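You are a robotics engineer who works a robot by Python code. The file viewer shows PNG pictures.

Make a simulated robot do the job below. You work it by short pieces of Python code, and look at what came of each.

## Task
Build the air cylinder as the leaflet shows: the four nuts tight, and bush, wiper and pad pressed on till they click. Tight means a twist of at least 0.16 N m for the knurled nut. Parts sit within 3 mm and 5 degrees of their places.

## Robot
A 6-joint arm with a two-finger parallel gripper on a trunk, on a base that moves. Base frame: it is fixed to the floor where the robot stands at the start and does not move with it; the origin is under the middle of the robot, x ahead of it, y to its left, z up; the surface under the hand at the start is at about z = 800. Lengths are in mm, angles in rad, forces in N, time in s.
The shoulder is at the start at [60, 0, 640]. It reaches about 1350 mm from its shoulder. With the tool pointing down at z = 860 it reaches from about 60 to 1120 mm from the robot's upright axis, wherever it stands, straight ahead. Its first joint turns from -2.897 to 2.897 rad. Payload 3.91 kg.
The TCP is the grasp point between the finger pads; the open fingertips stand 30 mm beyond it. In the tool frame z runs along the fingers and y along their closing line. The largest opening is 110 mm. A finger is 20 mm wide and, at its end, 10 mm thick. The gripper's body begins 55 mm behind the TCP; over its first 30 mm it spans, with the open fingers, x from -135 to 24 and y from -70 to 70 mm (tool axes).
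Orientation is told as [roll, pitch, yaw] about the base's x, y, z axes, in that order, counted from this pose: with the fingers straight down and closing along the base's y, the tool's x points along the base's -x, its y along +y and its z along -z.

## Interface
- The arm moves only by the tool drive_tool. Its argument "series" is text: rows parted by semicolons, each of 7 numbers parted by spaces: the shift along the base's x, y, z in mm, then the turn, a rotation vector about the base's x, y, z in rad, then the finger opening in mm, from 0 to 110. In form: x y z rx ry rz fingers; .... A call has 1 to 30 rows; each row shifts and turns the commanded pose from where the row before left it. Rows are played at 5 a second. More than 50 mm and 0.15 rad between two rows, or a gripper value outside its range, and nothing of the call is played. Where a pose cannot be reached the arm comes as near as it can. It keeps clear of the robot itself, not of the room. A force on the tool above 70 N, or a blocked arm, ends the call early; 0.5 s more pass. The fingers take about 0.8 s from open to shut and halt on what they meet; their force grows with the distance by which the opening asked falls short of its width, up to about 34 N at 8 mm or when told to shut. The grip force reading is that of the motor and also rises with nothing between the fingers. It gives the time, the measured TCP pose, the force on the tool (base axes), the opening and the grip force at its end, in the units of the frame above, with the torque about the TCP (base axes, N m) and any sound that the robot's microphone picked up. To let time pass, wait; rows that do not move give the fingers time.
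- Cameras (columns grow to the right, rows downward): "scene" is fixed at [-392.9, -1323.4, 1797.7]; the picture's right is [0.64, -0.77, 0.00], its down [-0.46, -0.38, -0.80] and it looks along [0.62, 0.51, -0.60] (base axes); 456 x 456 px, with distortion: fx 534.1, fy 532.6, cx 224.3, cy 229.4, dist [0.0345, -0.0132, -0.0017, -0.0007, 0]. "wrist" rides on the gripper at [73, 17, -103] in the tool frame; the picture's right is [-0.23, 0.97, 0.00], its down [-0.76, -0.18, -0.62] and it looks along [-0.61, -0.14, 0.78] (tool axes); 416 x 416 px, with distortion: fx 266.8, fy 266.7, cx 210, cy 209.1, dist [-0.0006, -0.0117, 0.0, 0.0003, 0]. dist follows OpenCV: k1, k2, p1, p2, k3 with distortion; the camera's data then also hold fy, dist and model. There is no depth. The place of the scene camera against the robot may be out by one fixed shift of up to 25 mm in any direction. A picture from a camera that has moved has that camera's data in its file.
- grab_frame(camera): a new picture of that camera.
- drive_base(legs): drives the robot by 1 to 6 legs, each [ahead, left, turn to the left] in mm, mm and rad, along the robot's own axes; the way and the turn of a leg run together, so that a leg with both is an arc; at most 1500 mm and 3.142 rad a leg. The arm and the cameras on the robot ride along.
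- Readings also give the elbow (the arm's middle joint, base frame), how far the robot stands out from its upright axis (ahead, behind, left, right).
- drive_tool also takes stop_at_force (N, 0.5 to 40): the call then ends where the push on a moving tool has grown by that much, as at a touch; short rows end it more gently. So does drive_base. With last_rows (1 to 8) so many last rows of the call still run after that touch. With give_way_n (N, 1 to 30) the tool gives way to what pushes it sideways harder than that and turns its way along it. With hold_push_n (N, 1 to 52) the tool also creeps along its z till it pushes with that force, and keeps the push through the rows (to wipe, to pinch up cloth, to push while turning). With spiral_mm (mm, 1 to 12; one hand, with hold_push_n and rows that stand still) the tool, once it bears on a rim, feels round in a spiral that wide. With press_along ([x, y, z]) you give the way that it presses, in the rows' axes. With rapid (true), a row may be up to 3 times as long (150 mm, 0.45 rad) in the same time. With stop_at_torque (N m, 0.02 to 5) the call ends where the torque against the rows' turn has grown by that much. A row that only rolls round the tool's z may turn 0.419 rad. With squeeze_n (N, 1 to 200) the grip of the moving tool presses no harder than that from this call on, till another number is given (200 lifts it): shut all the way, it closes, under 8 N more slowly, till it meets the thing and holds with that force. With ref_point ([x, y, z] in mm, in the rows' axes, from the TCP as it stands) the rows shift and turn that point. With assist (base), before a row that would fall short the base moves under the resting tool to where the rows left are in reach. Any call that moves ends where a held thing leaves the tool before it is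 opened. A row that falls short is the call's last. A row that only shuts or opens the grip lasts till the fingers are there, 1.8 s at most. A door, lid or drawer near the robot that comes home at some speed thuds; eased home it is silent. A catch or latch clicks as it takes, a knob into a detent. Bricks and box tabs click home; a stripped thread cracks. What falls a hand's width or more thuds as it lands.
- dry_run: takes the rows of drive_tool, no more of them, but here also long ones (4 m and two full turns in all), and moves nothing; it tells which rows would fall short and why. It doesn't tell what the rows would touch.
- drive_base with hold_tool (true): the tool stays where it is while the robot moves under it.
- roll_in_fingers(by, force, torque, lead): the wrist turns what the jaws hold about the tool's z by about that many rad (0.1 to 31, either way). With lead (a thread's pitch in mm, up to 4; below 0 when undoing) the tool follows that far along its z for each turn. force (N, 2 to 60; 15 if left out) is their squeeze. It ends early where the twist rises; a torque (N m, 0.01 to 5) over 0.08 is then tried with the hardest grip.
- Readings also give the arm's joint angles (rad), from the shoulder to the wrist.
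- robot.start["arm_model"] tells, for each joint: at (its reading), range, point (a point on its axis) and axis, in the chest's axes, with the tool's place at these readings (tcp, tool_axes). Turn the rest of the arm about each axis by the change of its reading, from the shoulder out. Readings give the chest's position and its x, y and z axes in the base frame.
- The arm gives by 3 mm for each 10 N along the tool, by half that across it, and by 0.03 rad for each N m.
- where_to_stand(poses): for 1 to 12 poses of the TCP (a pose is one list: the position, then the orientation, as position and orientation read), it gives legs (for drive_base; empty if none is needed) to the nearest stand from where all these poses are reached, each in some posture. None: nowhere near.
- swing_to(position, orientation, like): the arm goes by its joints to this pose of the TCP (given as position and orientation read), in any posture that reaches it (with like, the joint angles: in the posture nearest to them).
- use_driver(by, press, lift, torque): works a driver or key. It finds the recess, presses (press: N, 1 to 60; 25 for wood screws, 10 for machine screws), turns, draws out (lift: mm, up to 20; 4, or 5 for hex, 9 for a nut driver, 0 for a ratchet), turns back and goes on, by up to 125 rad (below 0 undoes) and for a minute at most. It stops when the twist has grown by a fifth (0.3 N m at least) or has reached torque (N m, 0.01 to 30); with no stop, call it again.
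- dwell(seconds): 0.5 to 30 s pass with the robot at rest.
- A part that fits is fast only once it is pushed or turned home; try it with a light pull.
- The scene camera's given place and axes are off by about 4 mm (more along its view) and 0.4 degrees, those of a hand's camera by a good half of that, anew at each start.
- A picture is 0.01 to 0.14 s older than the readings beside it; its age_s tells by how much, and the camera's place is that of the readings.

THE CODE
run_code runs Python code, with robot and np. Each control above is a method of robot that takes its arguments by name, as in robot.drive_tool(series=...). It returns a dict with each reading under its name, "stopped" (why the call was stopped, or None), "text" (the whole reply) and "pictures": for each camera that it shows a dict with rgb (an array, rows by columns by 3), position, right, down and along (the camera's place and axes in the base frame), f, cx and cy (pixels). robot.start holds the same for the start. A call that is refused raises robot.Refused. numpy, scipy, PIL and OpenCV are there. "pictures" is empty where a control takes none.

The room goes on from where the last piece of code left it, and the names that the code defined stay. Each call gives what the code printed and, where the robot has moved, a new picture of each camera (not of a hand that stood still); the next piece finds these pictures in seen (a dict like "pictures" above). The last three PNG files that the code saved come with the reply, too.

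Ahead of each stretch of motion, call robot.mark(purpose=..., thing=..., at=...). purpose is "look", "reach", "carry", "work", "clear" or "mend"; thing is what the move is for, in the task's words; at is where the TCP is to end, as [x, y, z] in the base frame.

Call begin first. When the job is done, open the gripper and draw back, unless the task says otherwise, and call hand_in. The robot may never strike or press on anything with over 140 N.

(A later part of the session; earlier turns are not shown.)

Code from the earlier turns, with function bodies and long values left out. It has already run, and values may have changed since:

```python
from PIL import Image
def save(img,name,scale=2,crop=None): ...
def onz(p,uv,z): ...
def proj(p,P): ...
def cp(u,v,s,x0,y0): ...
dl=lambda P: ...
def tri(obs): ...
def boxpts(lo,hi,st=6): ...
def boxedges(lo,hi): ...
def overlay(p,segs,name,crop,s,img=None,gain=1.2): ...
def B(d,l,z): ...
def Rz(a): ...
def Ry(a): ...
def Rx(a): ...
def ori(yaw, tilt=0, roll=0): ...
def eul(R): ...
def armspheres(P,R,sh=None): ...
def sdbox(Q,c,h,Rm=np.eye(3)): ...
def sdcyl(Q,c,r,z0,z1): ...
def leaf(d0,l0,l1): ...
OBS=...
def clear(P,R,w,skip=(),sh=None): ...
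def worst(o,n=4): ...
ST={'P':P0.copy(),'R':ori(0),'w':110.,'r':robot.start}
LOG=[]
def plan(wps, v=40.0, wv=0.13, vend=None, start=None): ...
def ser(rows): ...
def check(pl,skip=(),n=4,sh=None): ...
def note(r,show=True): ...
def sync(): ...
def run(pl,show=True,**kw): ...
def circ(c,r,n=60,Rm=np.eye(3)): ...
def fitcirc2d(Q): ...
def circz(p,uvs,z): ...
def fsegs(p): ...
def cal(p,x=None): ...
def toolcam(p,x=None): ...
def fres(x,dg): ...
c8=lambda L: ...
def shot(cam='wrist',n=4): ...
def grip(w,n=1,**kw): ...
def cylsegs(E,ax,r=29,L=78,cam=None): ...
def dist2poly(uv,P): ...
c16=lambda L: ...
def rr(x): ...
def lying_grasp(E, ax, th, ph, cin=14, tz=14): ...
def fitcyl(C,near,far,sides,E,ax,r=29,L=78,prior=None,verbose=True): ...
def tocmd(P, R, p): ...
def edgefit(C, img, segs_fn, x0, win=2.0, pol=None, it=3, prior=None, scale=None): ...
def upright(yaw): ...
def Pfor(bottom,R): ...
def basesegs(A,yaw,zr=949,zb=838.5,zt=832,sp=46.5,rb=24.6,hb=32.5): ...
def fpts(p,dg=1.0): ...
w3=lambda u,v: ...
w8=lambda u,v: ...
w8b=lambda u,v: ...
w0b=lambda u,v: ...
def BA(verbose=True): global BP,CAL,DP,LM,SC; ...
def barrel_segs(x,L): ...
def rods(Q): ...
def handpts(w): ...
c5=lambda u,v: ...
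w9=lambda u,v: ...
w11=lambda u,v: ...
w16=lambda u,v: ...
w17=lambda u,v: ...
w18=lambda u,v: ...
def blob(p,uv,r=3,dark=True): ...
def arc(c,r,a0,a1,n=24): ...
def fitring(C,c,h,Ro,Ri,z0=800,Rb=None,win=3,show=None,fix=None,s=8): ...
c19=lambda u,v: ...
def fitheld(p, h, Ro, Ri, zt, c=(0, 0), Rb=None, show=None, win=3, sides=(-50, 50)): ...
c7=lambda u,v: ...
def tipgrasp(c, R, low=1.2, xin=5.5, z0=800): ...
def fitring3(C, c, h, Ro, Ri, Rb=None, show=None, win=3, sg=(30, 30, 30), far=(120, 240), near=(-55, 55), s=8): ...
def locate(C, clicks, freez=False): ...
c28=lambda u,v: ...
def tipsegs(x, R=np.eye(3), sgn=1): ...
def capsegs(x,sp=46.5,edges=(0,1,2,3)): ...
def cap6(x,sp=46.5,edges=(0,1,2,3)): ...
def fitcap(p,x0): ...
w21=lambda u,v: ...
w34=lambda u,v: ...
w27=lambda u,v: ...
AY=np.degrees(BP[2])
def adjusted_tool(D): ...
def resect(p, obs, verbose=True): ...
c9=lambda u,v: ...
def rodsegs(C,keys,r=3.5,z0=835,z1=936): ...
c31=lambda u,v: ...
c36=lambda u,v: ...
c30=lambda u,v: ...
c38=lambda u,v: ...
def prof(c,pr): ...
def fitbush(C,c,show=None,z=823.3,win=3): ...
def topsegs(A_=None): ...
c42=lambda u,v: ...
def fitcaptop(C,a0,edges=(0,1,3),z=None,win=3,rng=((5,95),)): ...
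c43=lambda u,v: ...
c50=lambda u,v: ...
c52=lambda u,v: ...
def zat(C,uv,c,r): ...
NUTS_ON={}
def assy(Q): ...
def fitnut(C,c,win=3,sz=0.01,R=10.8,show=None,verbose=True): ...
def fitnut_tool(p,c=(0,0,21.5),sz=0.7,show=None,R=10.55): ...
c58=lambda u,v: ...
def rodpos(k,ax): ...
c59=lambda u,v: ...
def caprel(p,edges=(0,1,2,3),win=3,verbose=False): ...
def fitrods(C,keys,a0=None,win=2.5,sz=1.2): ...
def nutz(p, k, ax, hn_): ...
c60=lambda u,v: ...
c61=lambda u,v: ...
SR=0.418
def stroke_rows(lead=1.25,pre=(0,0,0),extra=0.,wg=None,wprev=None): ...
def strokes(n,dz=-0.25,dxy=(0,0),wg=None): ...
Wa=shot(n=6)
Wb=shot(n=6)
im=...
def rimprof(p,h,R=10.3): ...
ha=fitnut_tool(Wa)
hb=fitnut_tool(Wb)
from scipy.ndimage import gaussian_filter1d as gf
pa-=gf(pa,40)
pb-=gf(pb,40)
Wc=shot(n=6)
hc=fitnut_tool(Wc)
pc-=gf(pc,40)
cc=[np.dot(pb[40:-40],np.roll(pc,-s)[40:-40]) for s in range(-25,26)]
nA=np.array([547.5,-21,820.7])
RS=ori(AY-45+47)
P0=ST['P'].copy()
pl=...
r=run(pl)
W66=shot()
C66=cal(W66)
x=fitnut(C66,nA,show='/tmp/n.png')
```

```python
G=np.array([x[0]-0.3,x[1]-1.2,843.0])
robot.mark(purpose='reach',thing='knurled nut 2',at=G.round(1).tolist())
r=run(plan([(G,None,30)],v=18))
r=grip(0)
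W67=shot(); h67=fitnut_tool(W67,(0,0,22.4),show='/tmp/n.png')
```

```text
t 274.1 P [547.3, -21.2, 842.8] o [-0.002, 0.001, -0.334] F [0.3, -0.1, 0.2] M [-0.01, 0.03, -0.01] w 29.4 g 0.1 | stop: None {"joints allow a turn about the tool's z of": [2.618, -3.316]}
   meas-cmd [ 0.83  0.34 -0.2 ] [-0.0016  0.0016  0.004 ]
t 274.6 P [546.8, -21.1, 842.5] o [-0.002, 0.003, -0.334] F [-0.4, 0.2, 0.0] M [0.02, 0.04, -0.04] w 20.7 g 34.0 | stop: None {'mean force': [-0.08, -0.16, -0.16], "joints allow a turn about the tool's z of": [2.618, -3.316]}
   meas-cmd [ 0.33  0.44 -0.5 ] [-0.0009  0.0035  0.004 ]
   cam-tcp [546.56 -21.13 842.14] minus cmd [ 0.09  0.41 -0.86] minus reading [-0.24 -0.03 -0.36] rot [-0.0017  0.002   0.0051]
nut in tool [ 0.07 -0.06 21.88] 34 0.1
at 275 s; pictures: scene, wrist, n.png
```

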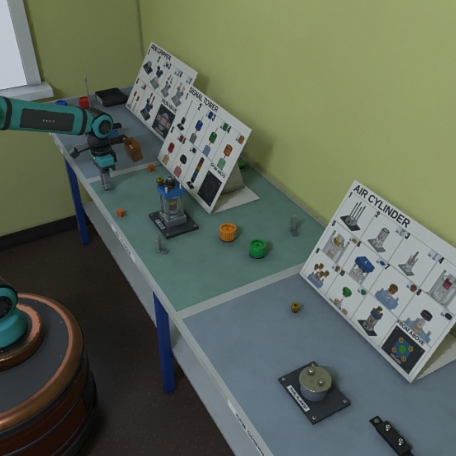

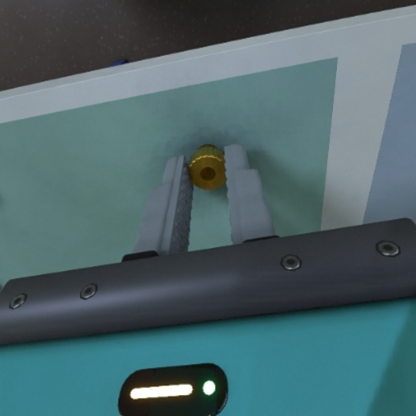

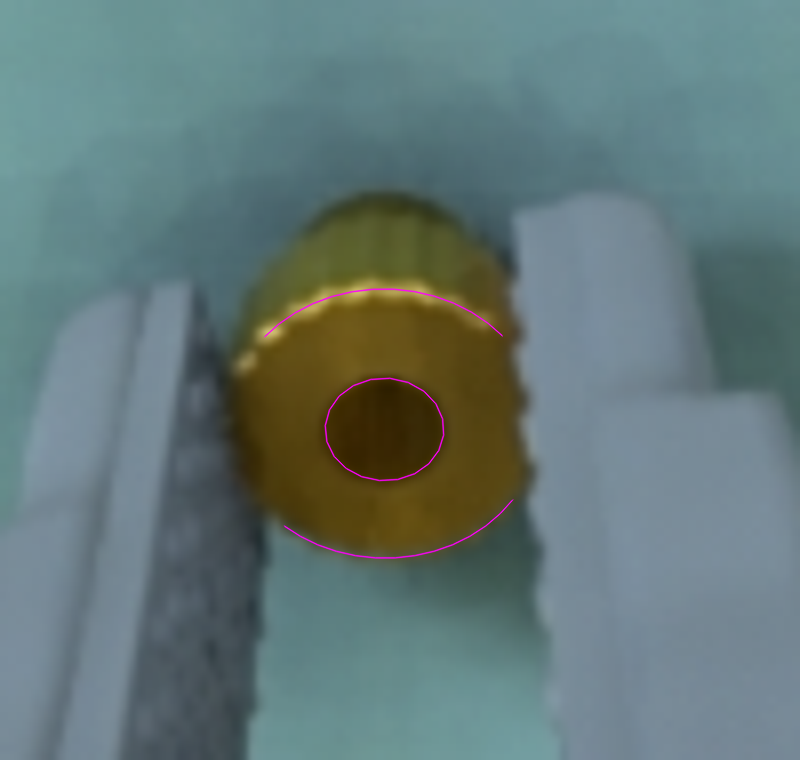

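```python
RS=ori(AY-45+36); tb=LM['rodBR']
P0=ST['P'].copy()
pl=plan([(P0+[0,-2,40],None,0),(np.array([556,-170,1005.]),None,0),(np.array([563,-300,1036.]),RS,0),(np.r_[tb[:2],1032],RS,0),(np.r_[tb[:2],1014],RS,0)],v=[28,45,42,28,14])
q=dict(pl); q['W']=np.full(len(pl['W']),20.7); check(q)
print(min(OBS['assy']((Q+[0,0,-43])[None])[0] for Q in pl['Q']))
robot.mark(purpose='carry',thing='knurled nut 2',at=[tb[0],tb[1],1014])
r=run(pl)
W68=shot(); C68=cal(W68); h68=fitnut_tool(W68,h67)
overlay(C68,topsegs(),'/tmp/o.png',(130,70,300,220),6.5)
save(W68['rgb'],'/tmp/c.png',6.5,(130,70,300,220))
```

```text
15 rows; clear [('assy/fing', 16.1), ('table/fing', 25.8), ('leafST/box', 91.5), ('assy/body', 95.0)]
21.43636919902299
t 278.8 P [564.4, -363.0, 1013.5] o [0.002, 0.001, -0.525] F [-0.4, -0.5, -0.6] M [-0.05, 0.0, -0.01] w 20.7 g 33.7 | stop: None {"joints allow a turn about the tool's z of": [2.967, -2.793]}
   meas-cmd [ 1.5   0.01 -0.5 ] [ 0.0022 -0.0001  0.005 ]
   cam-tcp [ 563.28 -363.23 1012.02] minus cmd [ 0.38 -0.21 -1.98] minus reading [-1.12 -0.23 -1.48] rot [0.0057 0.0015 0.0032]
nut in tool [-0.02 -0.12 22.  ] 35 0.11
at 279 s; pictures: scene, wrist, o.png, c.png
```

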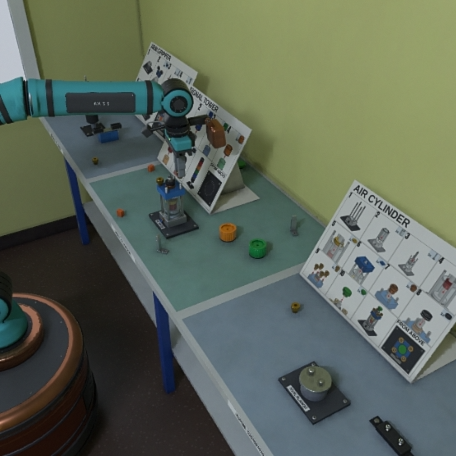

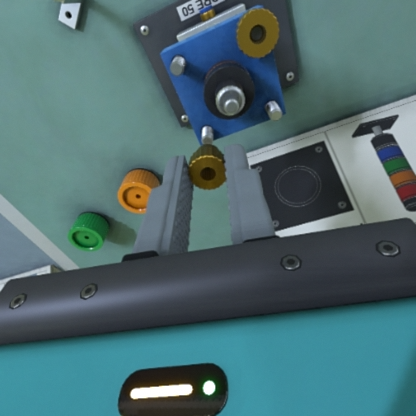

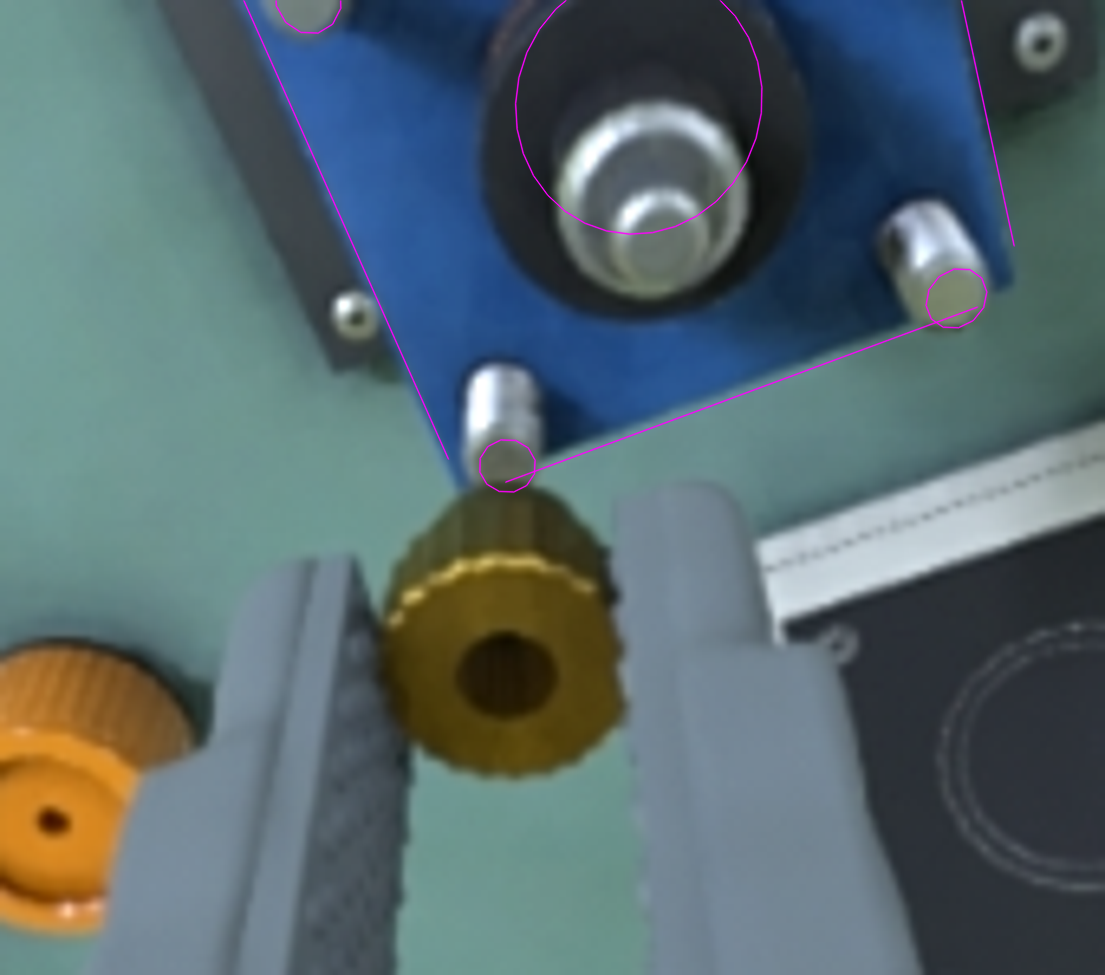

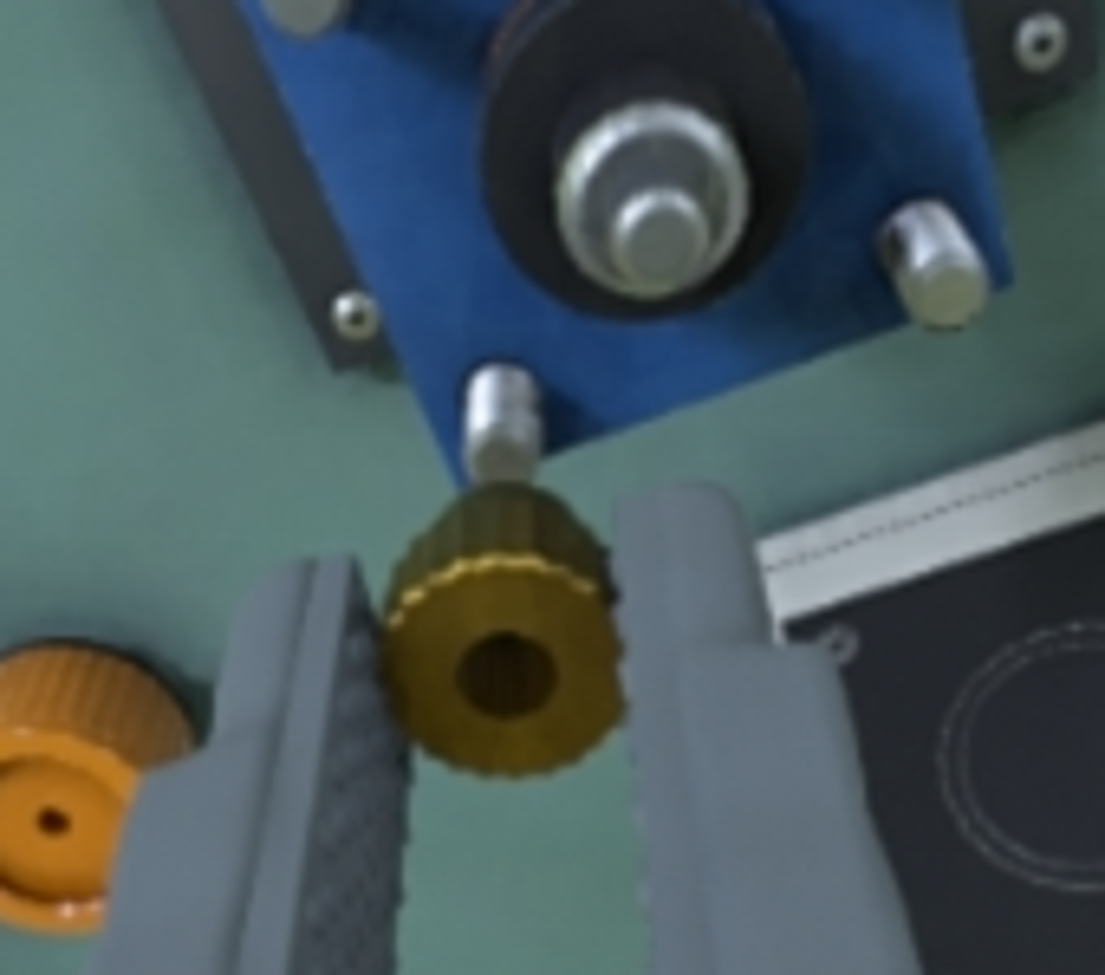

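```python
save(W68['rgb'],'/tmp/c.png',7,(155,0,300,150))
```

```text
at 279 s; pictures: c.png
```

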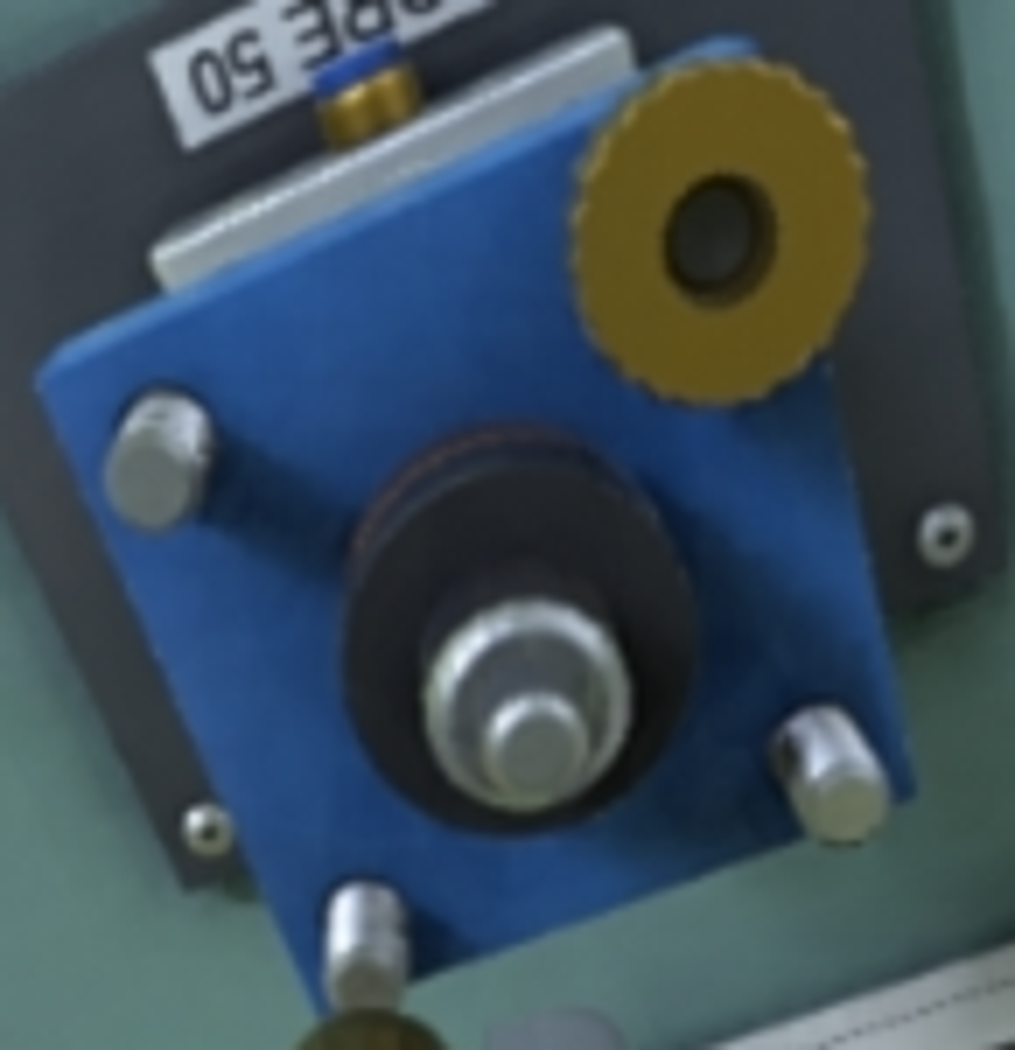

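```python
cl={'FR':cp(152,486,7,155,0),'BL':cp(846,810,7,155,0),'BR':cp(366,987,7,155,0)}
def nutworld(p,h,dz=21): return p['tcp']+p['Rt']@(np.array(h[:3])+[0,0,dz])
for fz in (False,True):
    ax=locate(C68,cl,fz); t=rodpos('BR',ax); nb=nutworld(W68,h68); print('rod',t.round(2),'nut bottom',nb.round(2),'corr',(t-nb).round(2))
xf=fitnut(C68,np.r_[rodpos('FL',ax)[:2],953.9],sz=2,R=10.55,show='/tmp/n.png'); print(rodpos('FL',ax))
print('BR direct',onz(C68,cl['BR'],949.3))
```

```text
axis [ 549.18 -333.14   -0.  ] off [-0.53 -0.28] res [-0.3 -0.2  0.4 -0.1 -0.1  0.4]
rod [ 562.37 -363.3   949.29] nut bottom [ 563.17 -363.1   969.02] corr [ -0.8   -0.2  -19.73]
axis [ 549.42 -333.32   -1.05] off [-0.29 -0.46] res [-0.   0.   0.1 -0.2 -0.   0.2]
rod [ 562.61 -363.48  948.24] nut bottom [ 563.17 -363.1   969.02] corr [ -0.56  -0.38 -20.78]
nut [ 536.05 -302.96  954.76   10.62    4.14] 39 0.1
[ 536.22378821 -303.16437006  948.24236925]
BR direct [ 562.17649159 -363.04253518  949.3       ]
at 279 s; pictures: n.png
```

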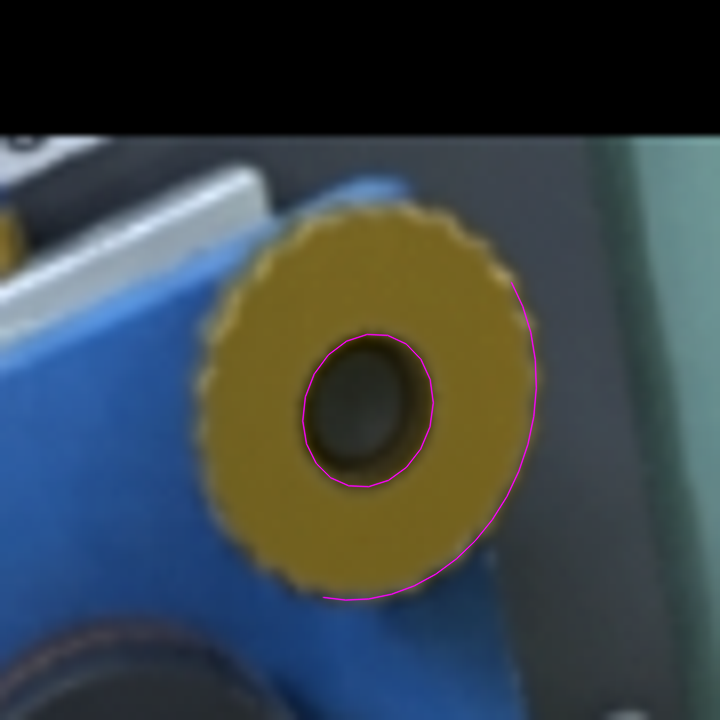

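```python
robot.mark(purpose='carry',thing='knurled nut 2',at=[562.3,-363.3,981.5])
rows=[[-0.4,-0.2,-5,0,0,0,0],[-0.25,-0.1,-5,0,0,0,0],[0,0,-4,0,0,0,0]]+[[0,0,-2.5,0,0,0,0]]*8
r=run(rows,stop_at_force=4)
W69=shot(); C69=cal(W69); h69=fitnut_tool(W69,h68); save(W69['rgb'],'/tmp/c.png',6,(130,40,310,210))
```

```text
t 281.8 P [562.8, -362.2, 982.3] o [0.0, 0.0, -0.525] F [0.6, -1.9, -1.2] M [-0.07, -0.01, 0.02] w 20.6 g 34.2 | stop: stopped in row 11: the force on the tool changed by as much as was asked; the commanded pose now lies on the row's line, as far along as the tool got {"joints allow a turn about the tool's z of": [2.967, -2.793], 'stopped in row 11': "the force on the tool changed by as much as was asked; the commanded pose now lies on the row's line, as far along as the tool got"}
   meas-cmd [0. 0. 0.] [0. 0. 0.]
   cam-tcp [ 562.14 -363.93  981.2 ] minus cmd [-0.66 -1.73 -1.1 ] minus reading [-0.66 -1.73 -1.1 ] rot [ 0.0025  0.0013 -0.003 ]
nut in tool [-0.13 -0.09 22.03] 35 0.1
at 282 s; pictures: scene, wrist, c.png
```

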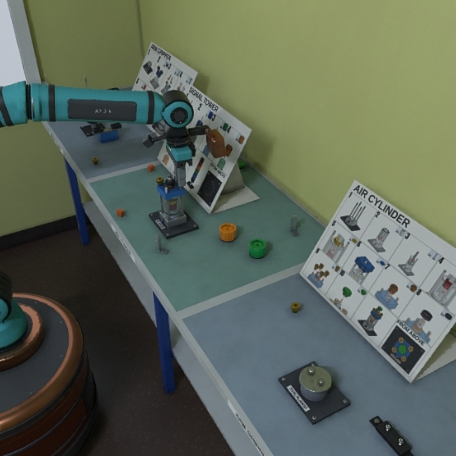

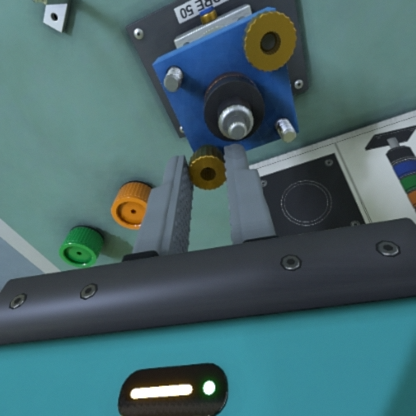

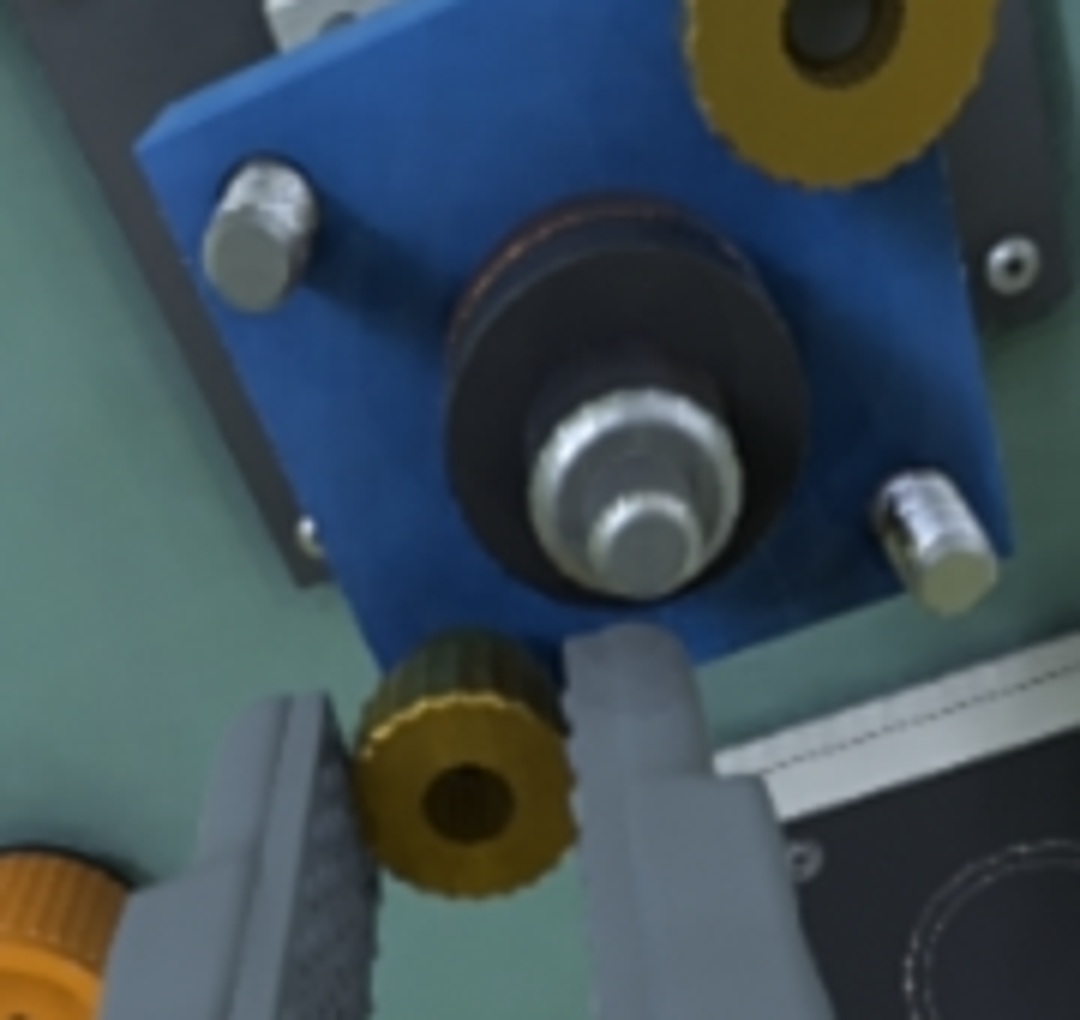

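```python
robot.mark(purpose='work',thing='knurled nut 2',at=[562.3,-363.3,980])
r=run([[0,-0.2,-1.6,0,0,0,0]]+[[0,0,0,0,0,-SR,0]]*3+[[0,0,0,0,0,0,0]],stop_at_torque=0.14)
W70=shot(); C70=cal(W70); h70=fitnut_tool(W70,h69); save(W70['rgb'],'/tmp/c.png',6,(110,20,290,210))
```

```text
t 283.1 P [562.8, -362.1, 982.0] o [0.004, -0.001, -1.781] F [-1.0, 0.9, 3.8] M [-0.03, 0.01, 0.02] w 20.6 g 34.3 | stop: None {"joints allow a turn about the tool's z of": [1.745, -4.014]}
   meas-cmd [0.  0.3 1.3] [-0.0018 -0.0037 -0.002 ]
   cam-tcp [ 562.96 -363.67  981.18] minus cmd [ 0.16 -1.27  0.48] minus reading [ 0.16 -1.57 -0.82] rot [ 0.0013 -0.0041 -0.002 ]
nut in tool [-0.09 -0.02 21.86] 35 0.1
at 283 s; pictures: scene, wrist, c.png
```

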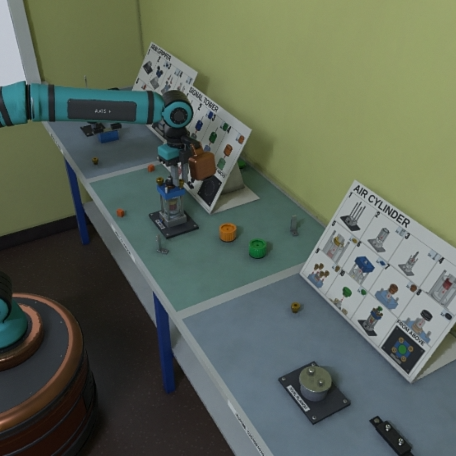

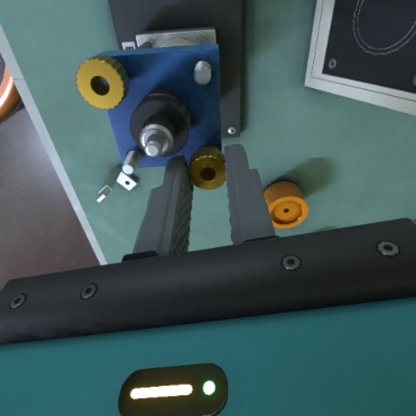

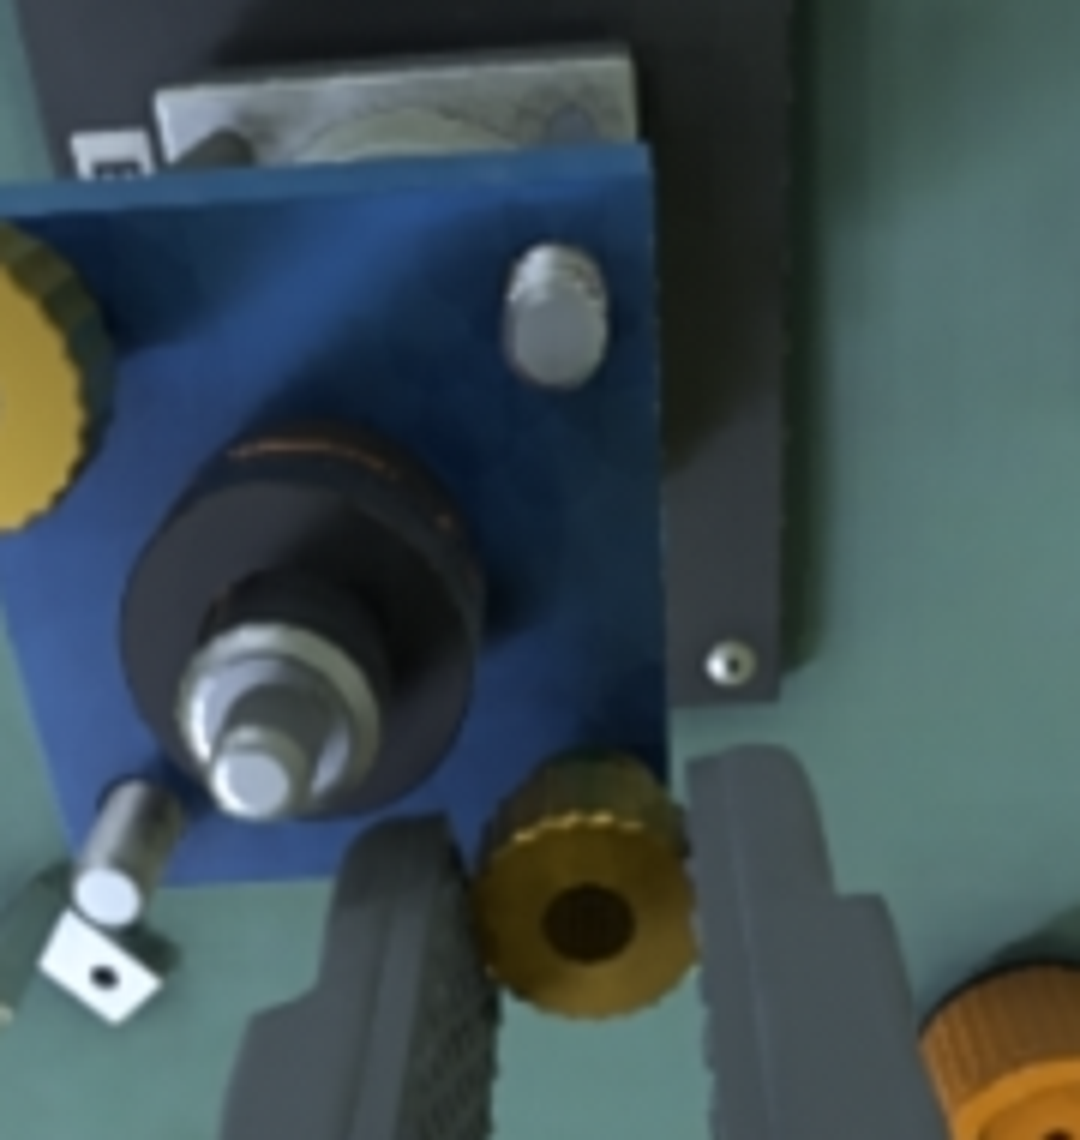

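```python
robot.mark(purpose='work',thing='knurled nut 2',at=[562.3,-363.3,978.5])
for i in range(3):
    r=run(strokes(3,dz=-0.22),stop_at_torque=0.11)
    if r['stopped'] or abs(r['moment'][2])>0.08: break
W71=shot(); C71=cal(W71); h71=fitnut_tool(W71,h69); save(W71['rgb'],'/tmp/c.png',6,(110,20,290,210))
```

```text
t 292.1 P [563.6, -363.0, 978.7] o [-0.003, 0.001, -1.781] F [-1.0, 1.4, 2.3] M [-0.02, -0.01, 0.01] w 21.1 g 13.3 | stop: None {"joints allow a turn about the tool's z of": [1.745, -4.014]}
   meas-cmd [ 0.8  -0.6  -1.34] [ 0.0016  0.0027 -0.002 ]
t 300.9 P [563.0, -362.9, 978.0] o [0.001, 0.0, -1.779] F [0.0, 1.8, 0.4] M [-0.01, 0.01, -0.01] w 21.1 g 13.0 | stop: None {"joints allow a turn about the tool's z of": [1.745, -4.014]}
   meas-cmd [ 0.2  -0.5  -1.38] [-0.0002 -0.001   0.    ]
t 309.9 P [562.3, -364.2, 978.2] o [0.0, -0.004, -1.78] F [0.9, -1.2, 1.3] M [-0.08, -0.07, 0.0] w 21.1 g 14.0 | stop: None {"joints allow a turn about the tool's z of": [1.745, -4.014]}
   meas-cmd [-0.5  -1.8  -0.52] [-0.0039  0.0008 -0.001 ]
   cam-tcp [ 562.77 -363.33  977.53] minus cmd [-0.03 -0.93 -1.19] minus reading [ 0.47  0.87 -0.67] rot [-0.0011  0.0017 -0.0017]
nut in tool [-0.76 -0.13 21.76] 35 0.15
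at 310 s; pictures: scene, wrist, c.png
```

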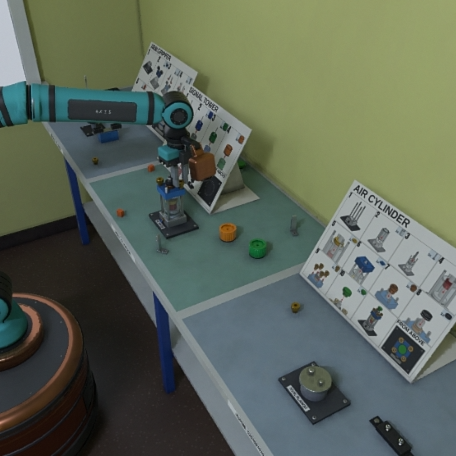

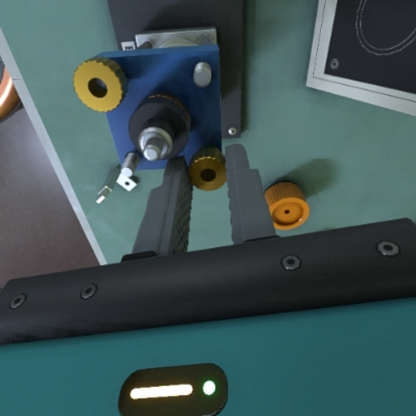

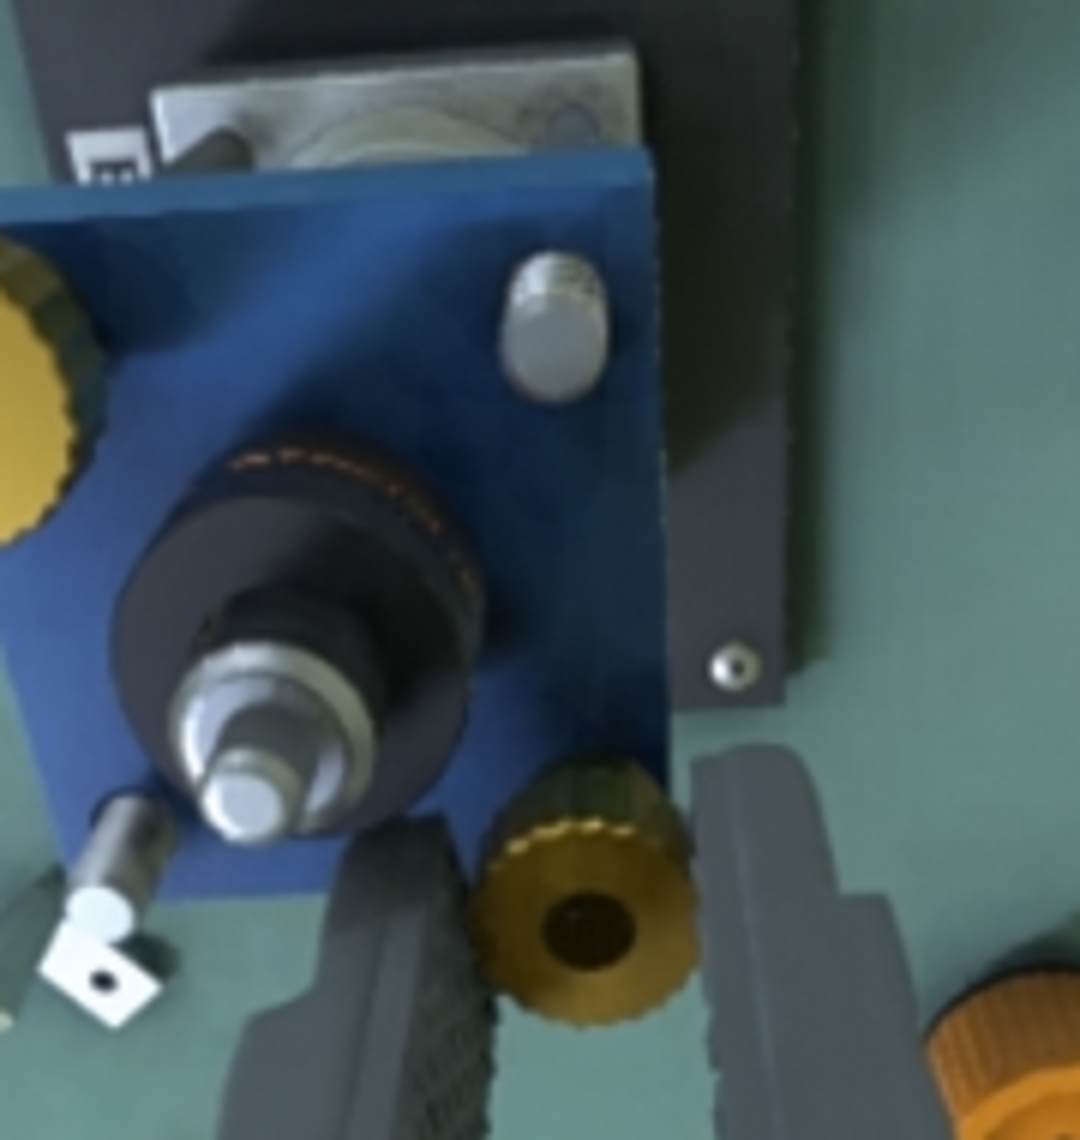

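```python
robot.mark(purpose='work',thing='knurled nut 2',at=[562.3,-363.3,976])
for i in range(4):
    r=run(strokes(3,dz=-0.2),stop_at_torque=0.11)
    if r['stopped'] or abs(r['moment'][2])>0.08: break
print(i)
W72=shot(); C72=cal(W72); h72=fitnut_tool(W72,h69); save(W72['rgb'],'/tmp/c.png',6,(110,20,290,210))
```

```text
t 318.7 P [563.5, -362.7, 978.1] o [0.004, -0.003, -1.782] F [-0.5, 1.2, 0.0] M [-0.04, 0.01, 0.02] w 21.0 g 13.5 | stop: None {"joints allow a turn about the tool's z of": [1.745, -4.014]}
   meas-cmd [ 0.7  -0.3  -0.02] [-0.0038 -0.0033 -0.003 ]
t 327.1 P [563.5, -362.8, 977.7] o [0.003, -0.001, -1.782] F [0.9, -3.3, 0.5] M [-0.03, -0.02, 0.03] w 21.1 g 13.2 | stop: None {"joints allow a turn about the tool's z of": [1.745, -4.014]}
   meas-cmd [ 0.7  -0.4   0.18] [-0.0016 -0.0027 -0.003 ]
t 335.7 P [563.1, -362.9, 975.9] o [0.004, -0.003, -1.778] F [0.5, -1.8, 1.5] M [0.0, -0.08, 0.01] w 21.1 g 13.4 | stop: None {"joints allow a turn about the tool's z of": [1.745, -4.014]}
   meas-cmd [ 0.3  -0.5  -1.02] [-0.0038 -0.0033  0.001 ]
t 341.6 P [563.0, -362.5, 975.8] o [-0.002, 0.004, -1.265] F [-2.0, 2.3, 0.8] M [0.04, 0.14, 0.21] w 20.8 g 14.0 | stop: stopped in row 20: the torque grew by the amount asked; the commanded pose is now the measured one {"joints allow a turn about the tool's z of": [2.443, -3.491], 'stopped in row 20': 'the torque grew by the amount asked; the commanded pose is now the measured one'}
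   meas-cmd [0. 0. 0.] [0. 0. 0.]
3
   cam-tcp [ 564.13 -364.43  975.51] minus cmd [ 1.13 -1.93 -0.29] minus reading [ 1.13 -1.93 -0.29] rot [0.0017 0.0006 0.0095]
nut in tool [-1.05 -0.15 22.07] 35 0.11
at 342 s; pictures: scene, wrist, c.png
```

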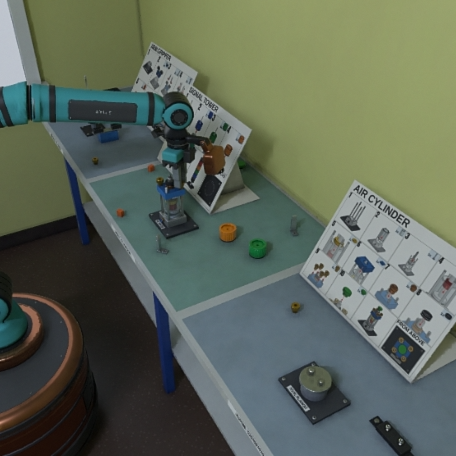

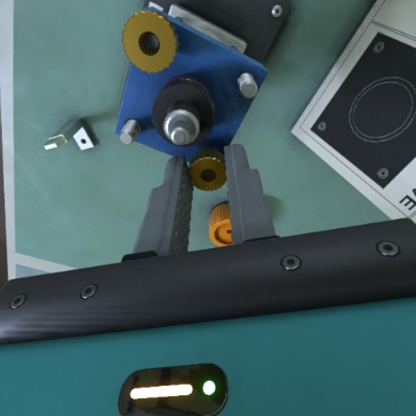

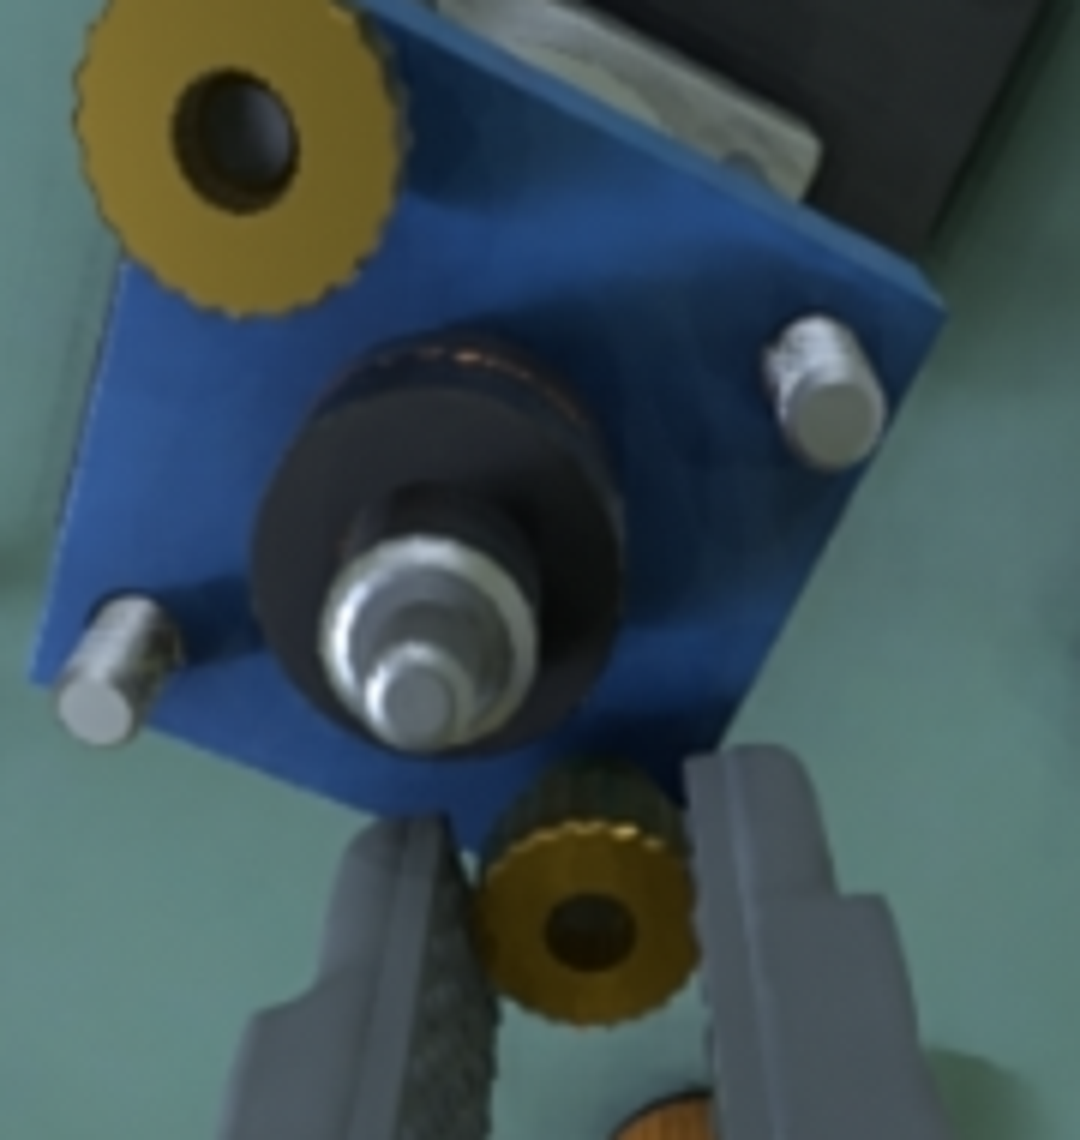

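```python
robot.mark(purpose='work',thing='knurled nut 2',at=[563,-362.5,976])
r=run([[0,0,0,0,0,0,12]]+[[0,0,0,0,0,-0.03,12]]*3+[[0,0,0,0,0,0,12]]*2)
```

```text
t 343.0 P [562.9, -362.5, 975.8] o [0.002, 0.003, -1.241] F [0.6, 3.0, 1.3] M [0.0, 0.03, 0.05] w 20.3 g 32.7 | stop: None {'mean force': [0.95, 3.14, 1.22], "joints allow a turn about the tool's z of": [2.269, -3.491]}
   meas-cmd [-0.1  0.   0. ] [ 0.0001 -0.0041  0.114 ]
at 343 s; pictures: scene, wrist
```

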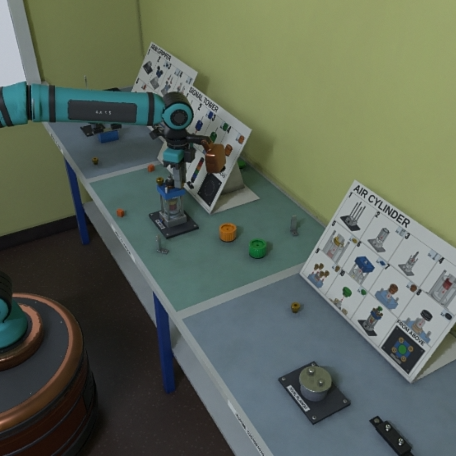

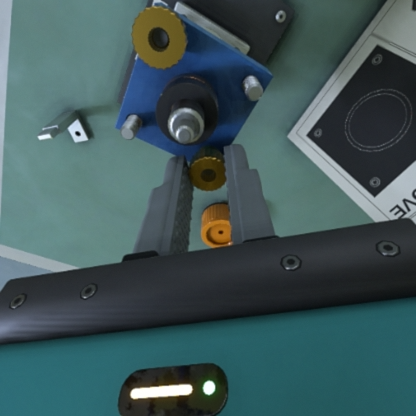

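```python
sync()
r=run([[0,0,0,0,0,-0.035,12]]*5+[[0,0,0,0,0,0,12]]*2)
```

```text
t 344.5 P [563.0, -362.5, 975.7] o [0.004, 0.002, -1.423] F [0.9, 3.6, 1.7] M [0.02, 0.0, 0.12] w 20.3 g 32.8 | stop: None {'mean force': [0.98, 2.97, 1.54], "joints allow a turn about the tool's z of": [2.094, -3.665]}
   meas-cmd [ 0.1  0.  -0.1] [-0.0007 -0.0021 -0.007 ]
at 345 s; pictures: scene, wrist
```

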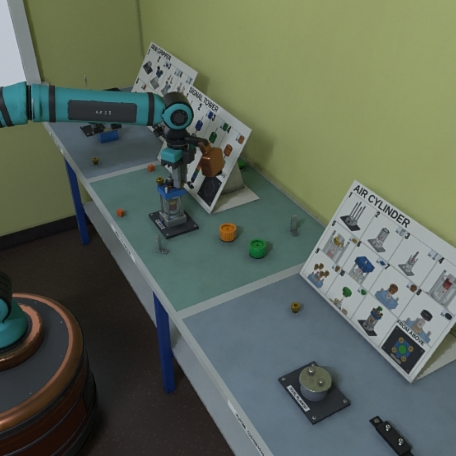

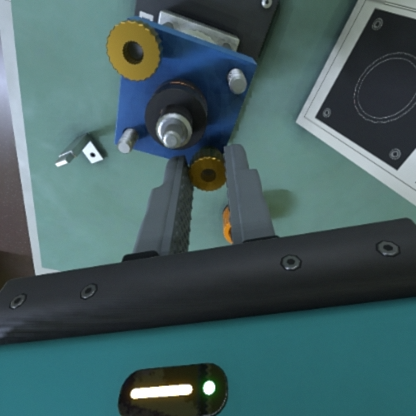

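```python
r=run([[0,0,0,0,0,-0.038,12]]*4+[[0,0,0,0,0,0,12]]*2)
```

```text
t 346.1 P [563.0, -362.6, 975.7] o [0.003, 0.008, -1.566] F [2.1, 4.4, 1.6] M [0.03, 0.01, 0.1] w 20.3 g 33.0 | stop: None {'mean force': [2.13, 3.5, 1.15], "joints allow a turn about the tool's z of": [1.92, -3.84]}
   meas-cmd [ 0.1 -0.1 -0.1] [ 0.005 -0.001  0.002]
at 346 s; pictures: scene, wrist
```

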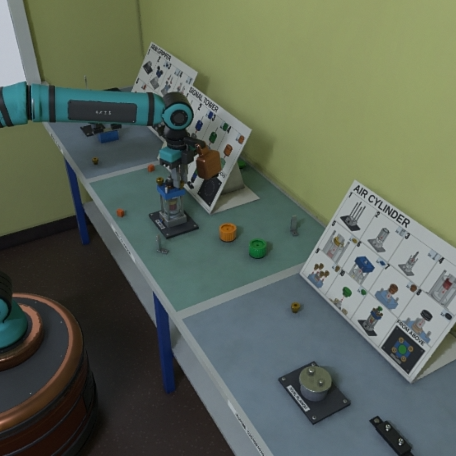

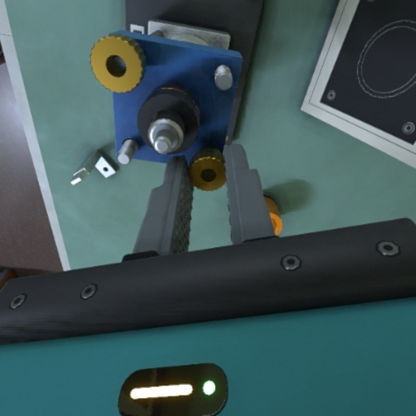

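```python
W73=shot(n=6); C73=cal(W73); h73=fitnut_tool(W73,h72)
ps=[W72]+LOG[-4:-2]+[W73]
im=np.hstack([np.array(Image.fromarray(np.clip(p['rgb']*1.9,0,255).astype(np.uint8)).crop((184,140,232,196)).resize((384,448),Image.BICUBIC)) for p in ps])
Image.fromarray(im).save('/tmp/cmp.png')
prev=None
for p in ps:
    h=fitnut_tool(p,h72); q=rimprof(p,h,10.6); q-=gf(q,40)
    if prev is not None:
        cc=[np.dot(prev[40:-40],np.roll(q,-s)[40:-40]) for s in range(-38,39)]; print('shift deg',(np.argmax(cc)-38)*.25)
    prev=q
save(W73['rgb'],'/tmp/c.png',6,(80,20,270,210))
```

```text
cam-tcp [ 562.53 -363.41  974.84] minus cmd [-0.37 -0.91 -0.96] minus reading [-0.47 -0.81 -0.86] rot [ 0.0041 -0.0003 -0.0002]
nut in tool [-0.98 -0.07 21.99] 35 0.14
nut in tool [-1.02 -0.14 22.04] 35 0.12
nut in tool [-0.08 -0.02 21.86] 35 0.11
shift deg -9.5
nut in tool [-0.77 -0.14 21.76] 35 0.12
shift deg -4.25
nut in tool [-0.98 -0.07 21.99] 35 0.14
shift deg -2.0
at 346 s; pictures: cmp.png, c.png
```

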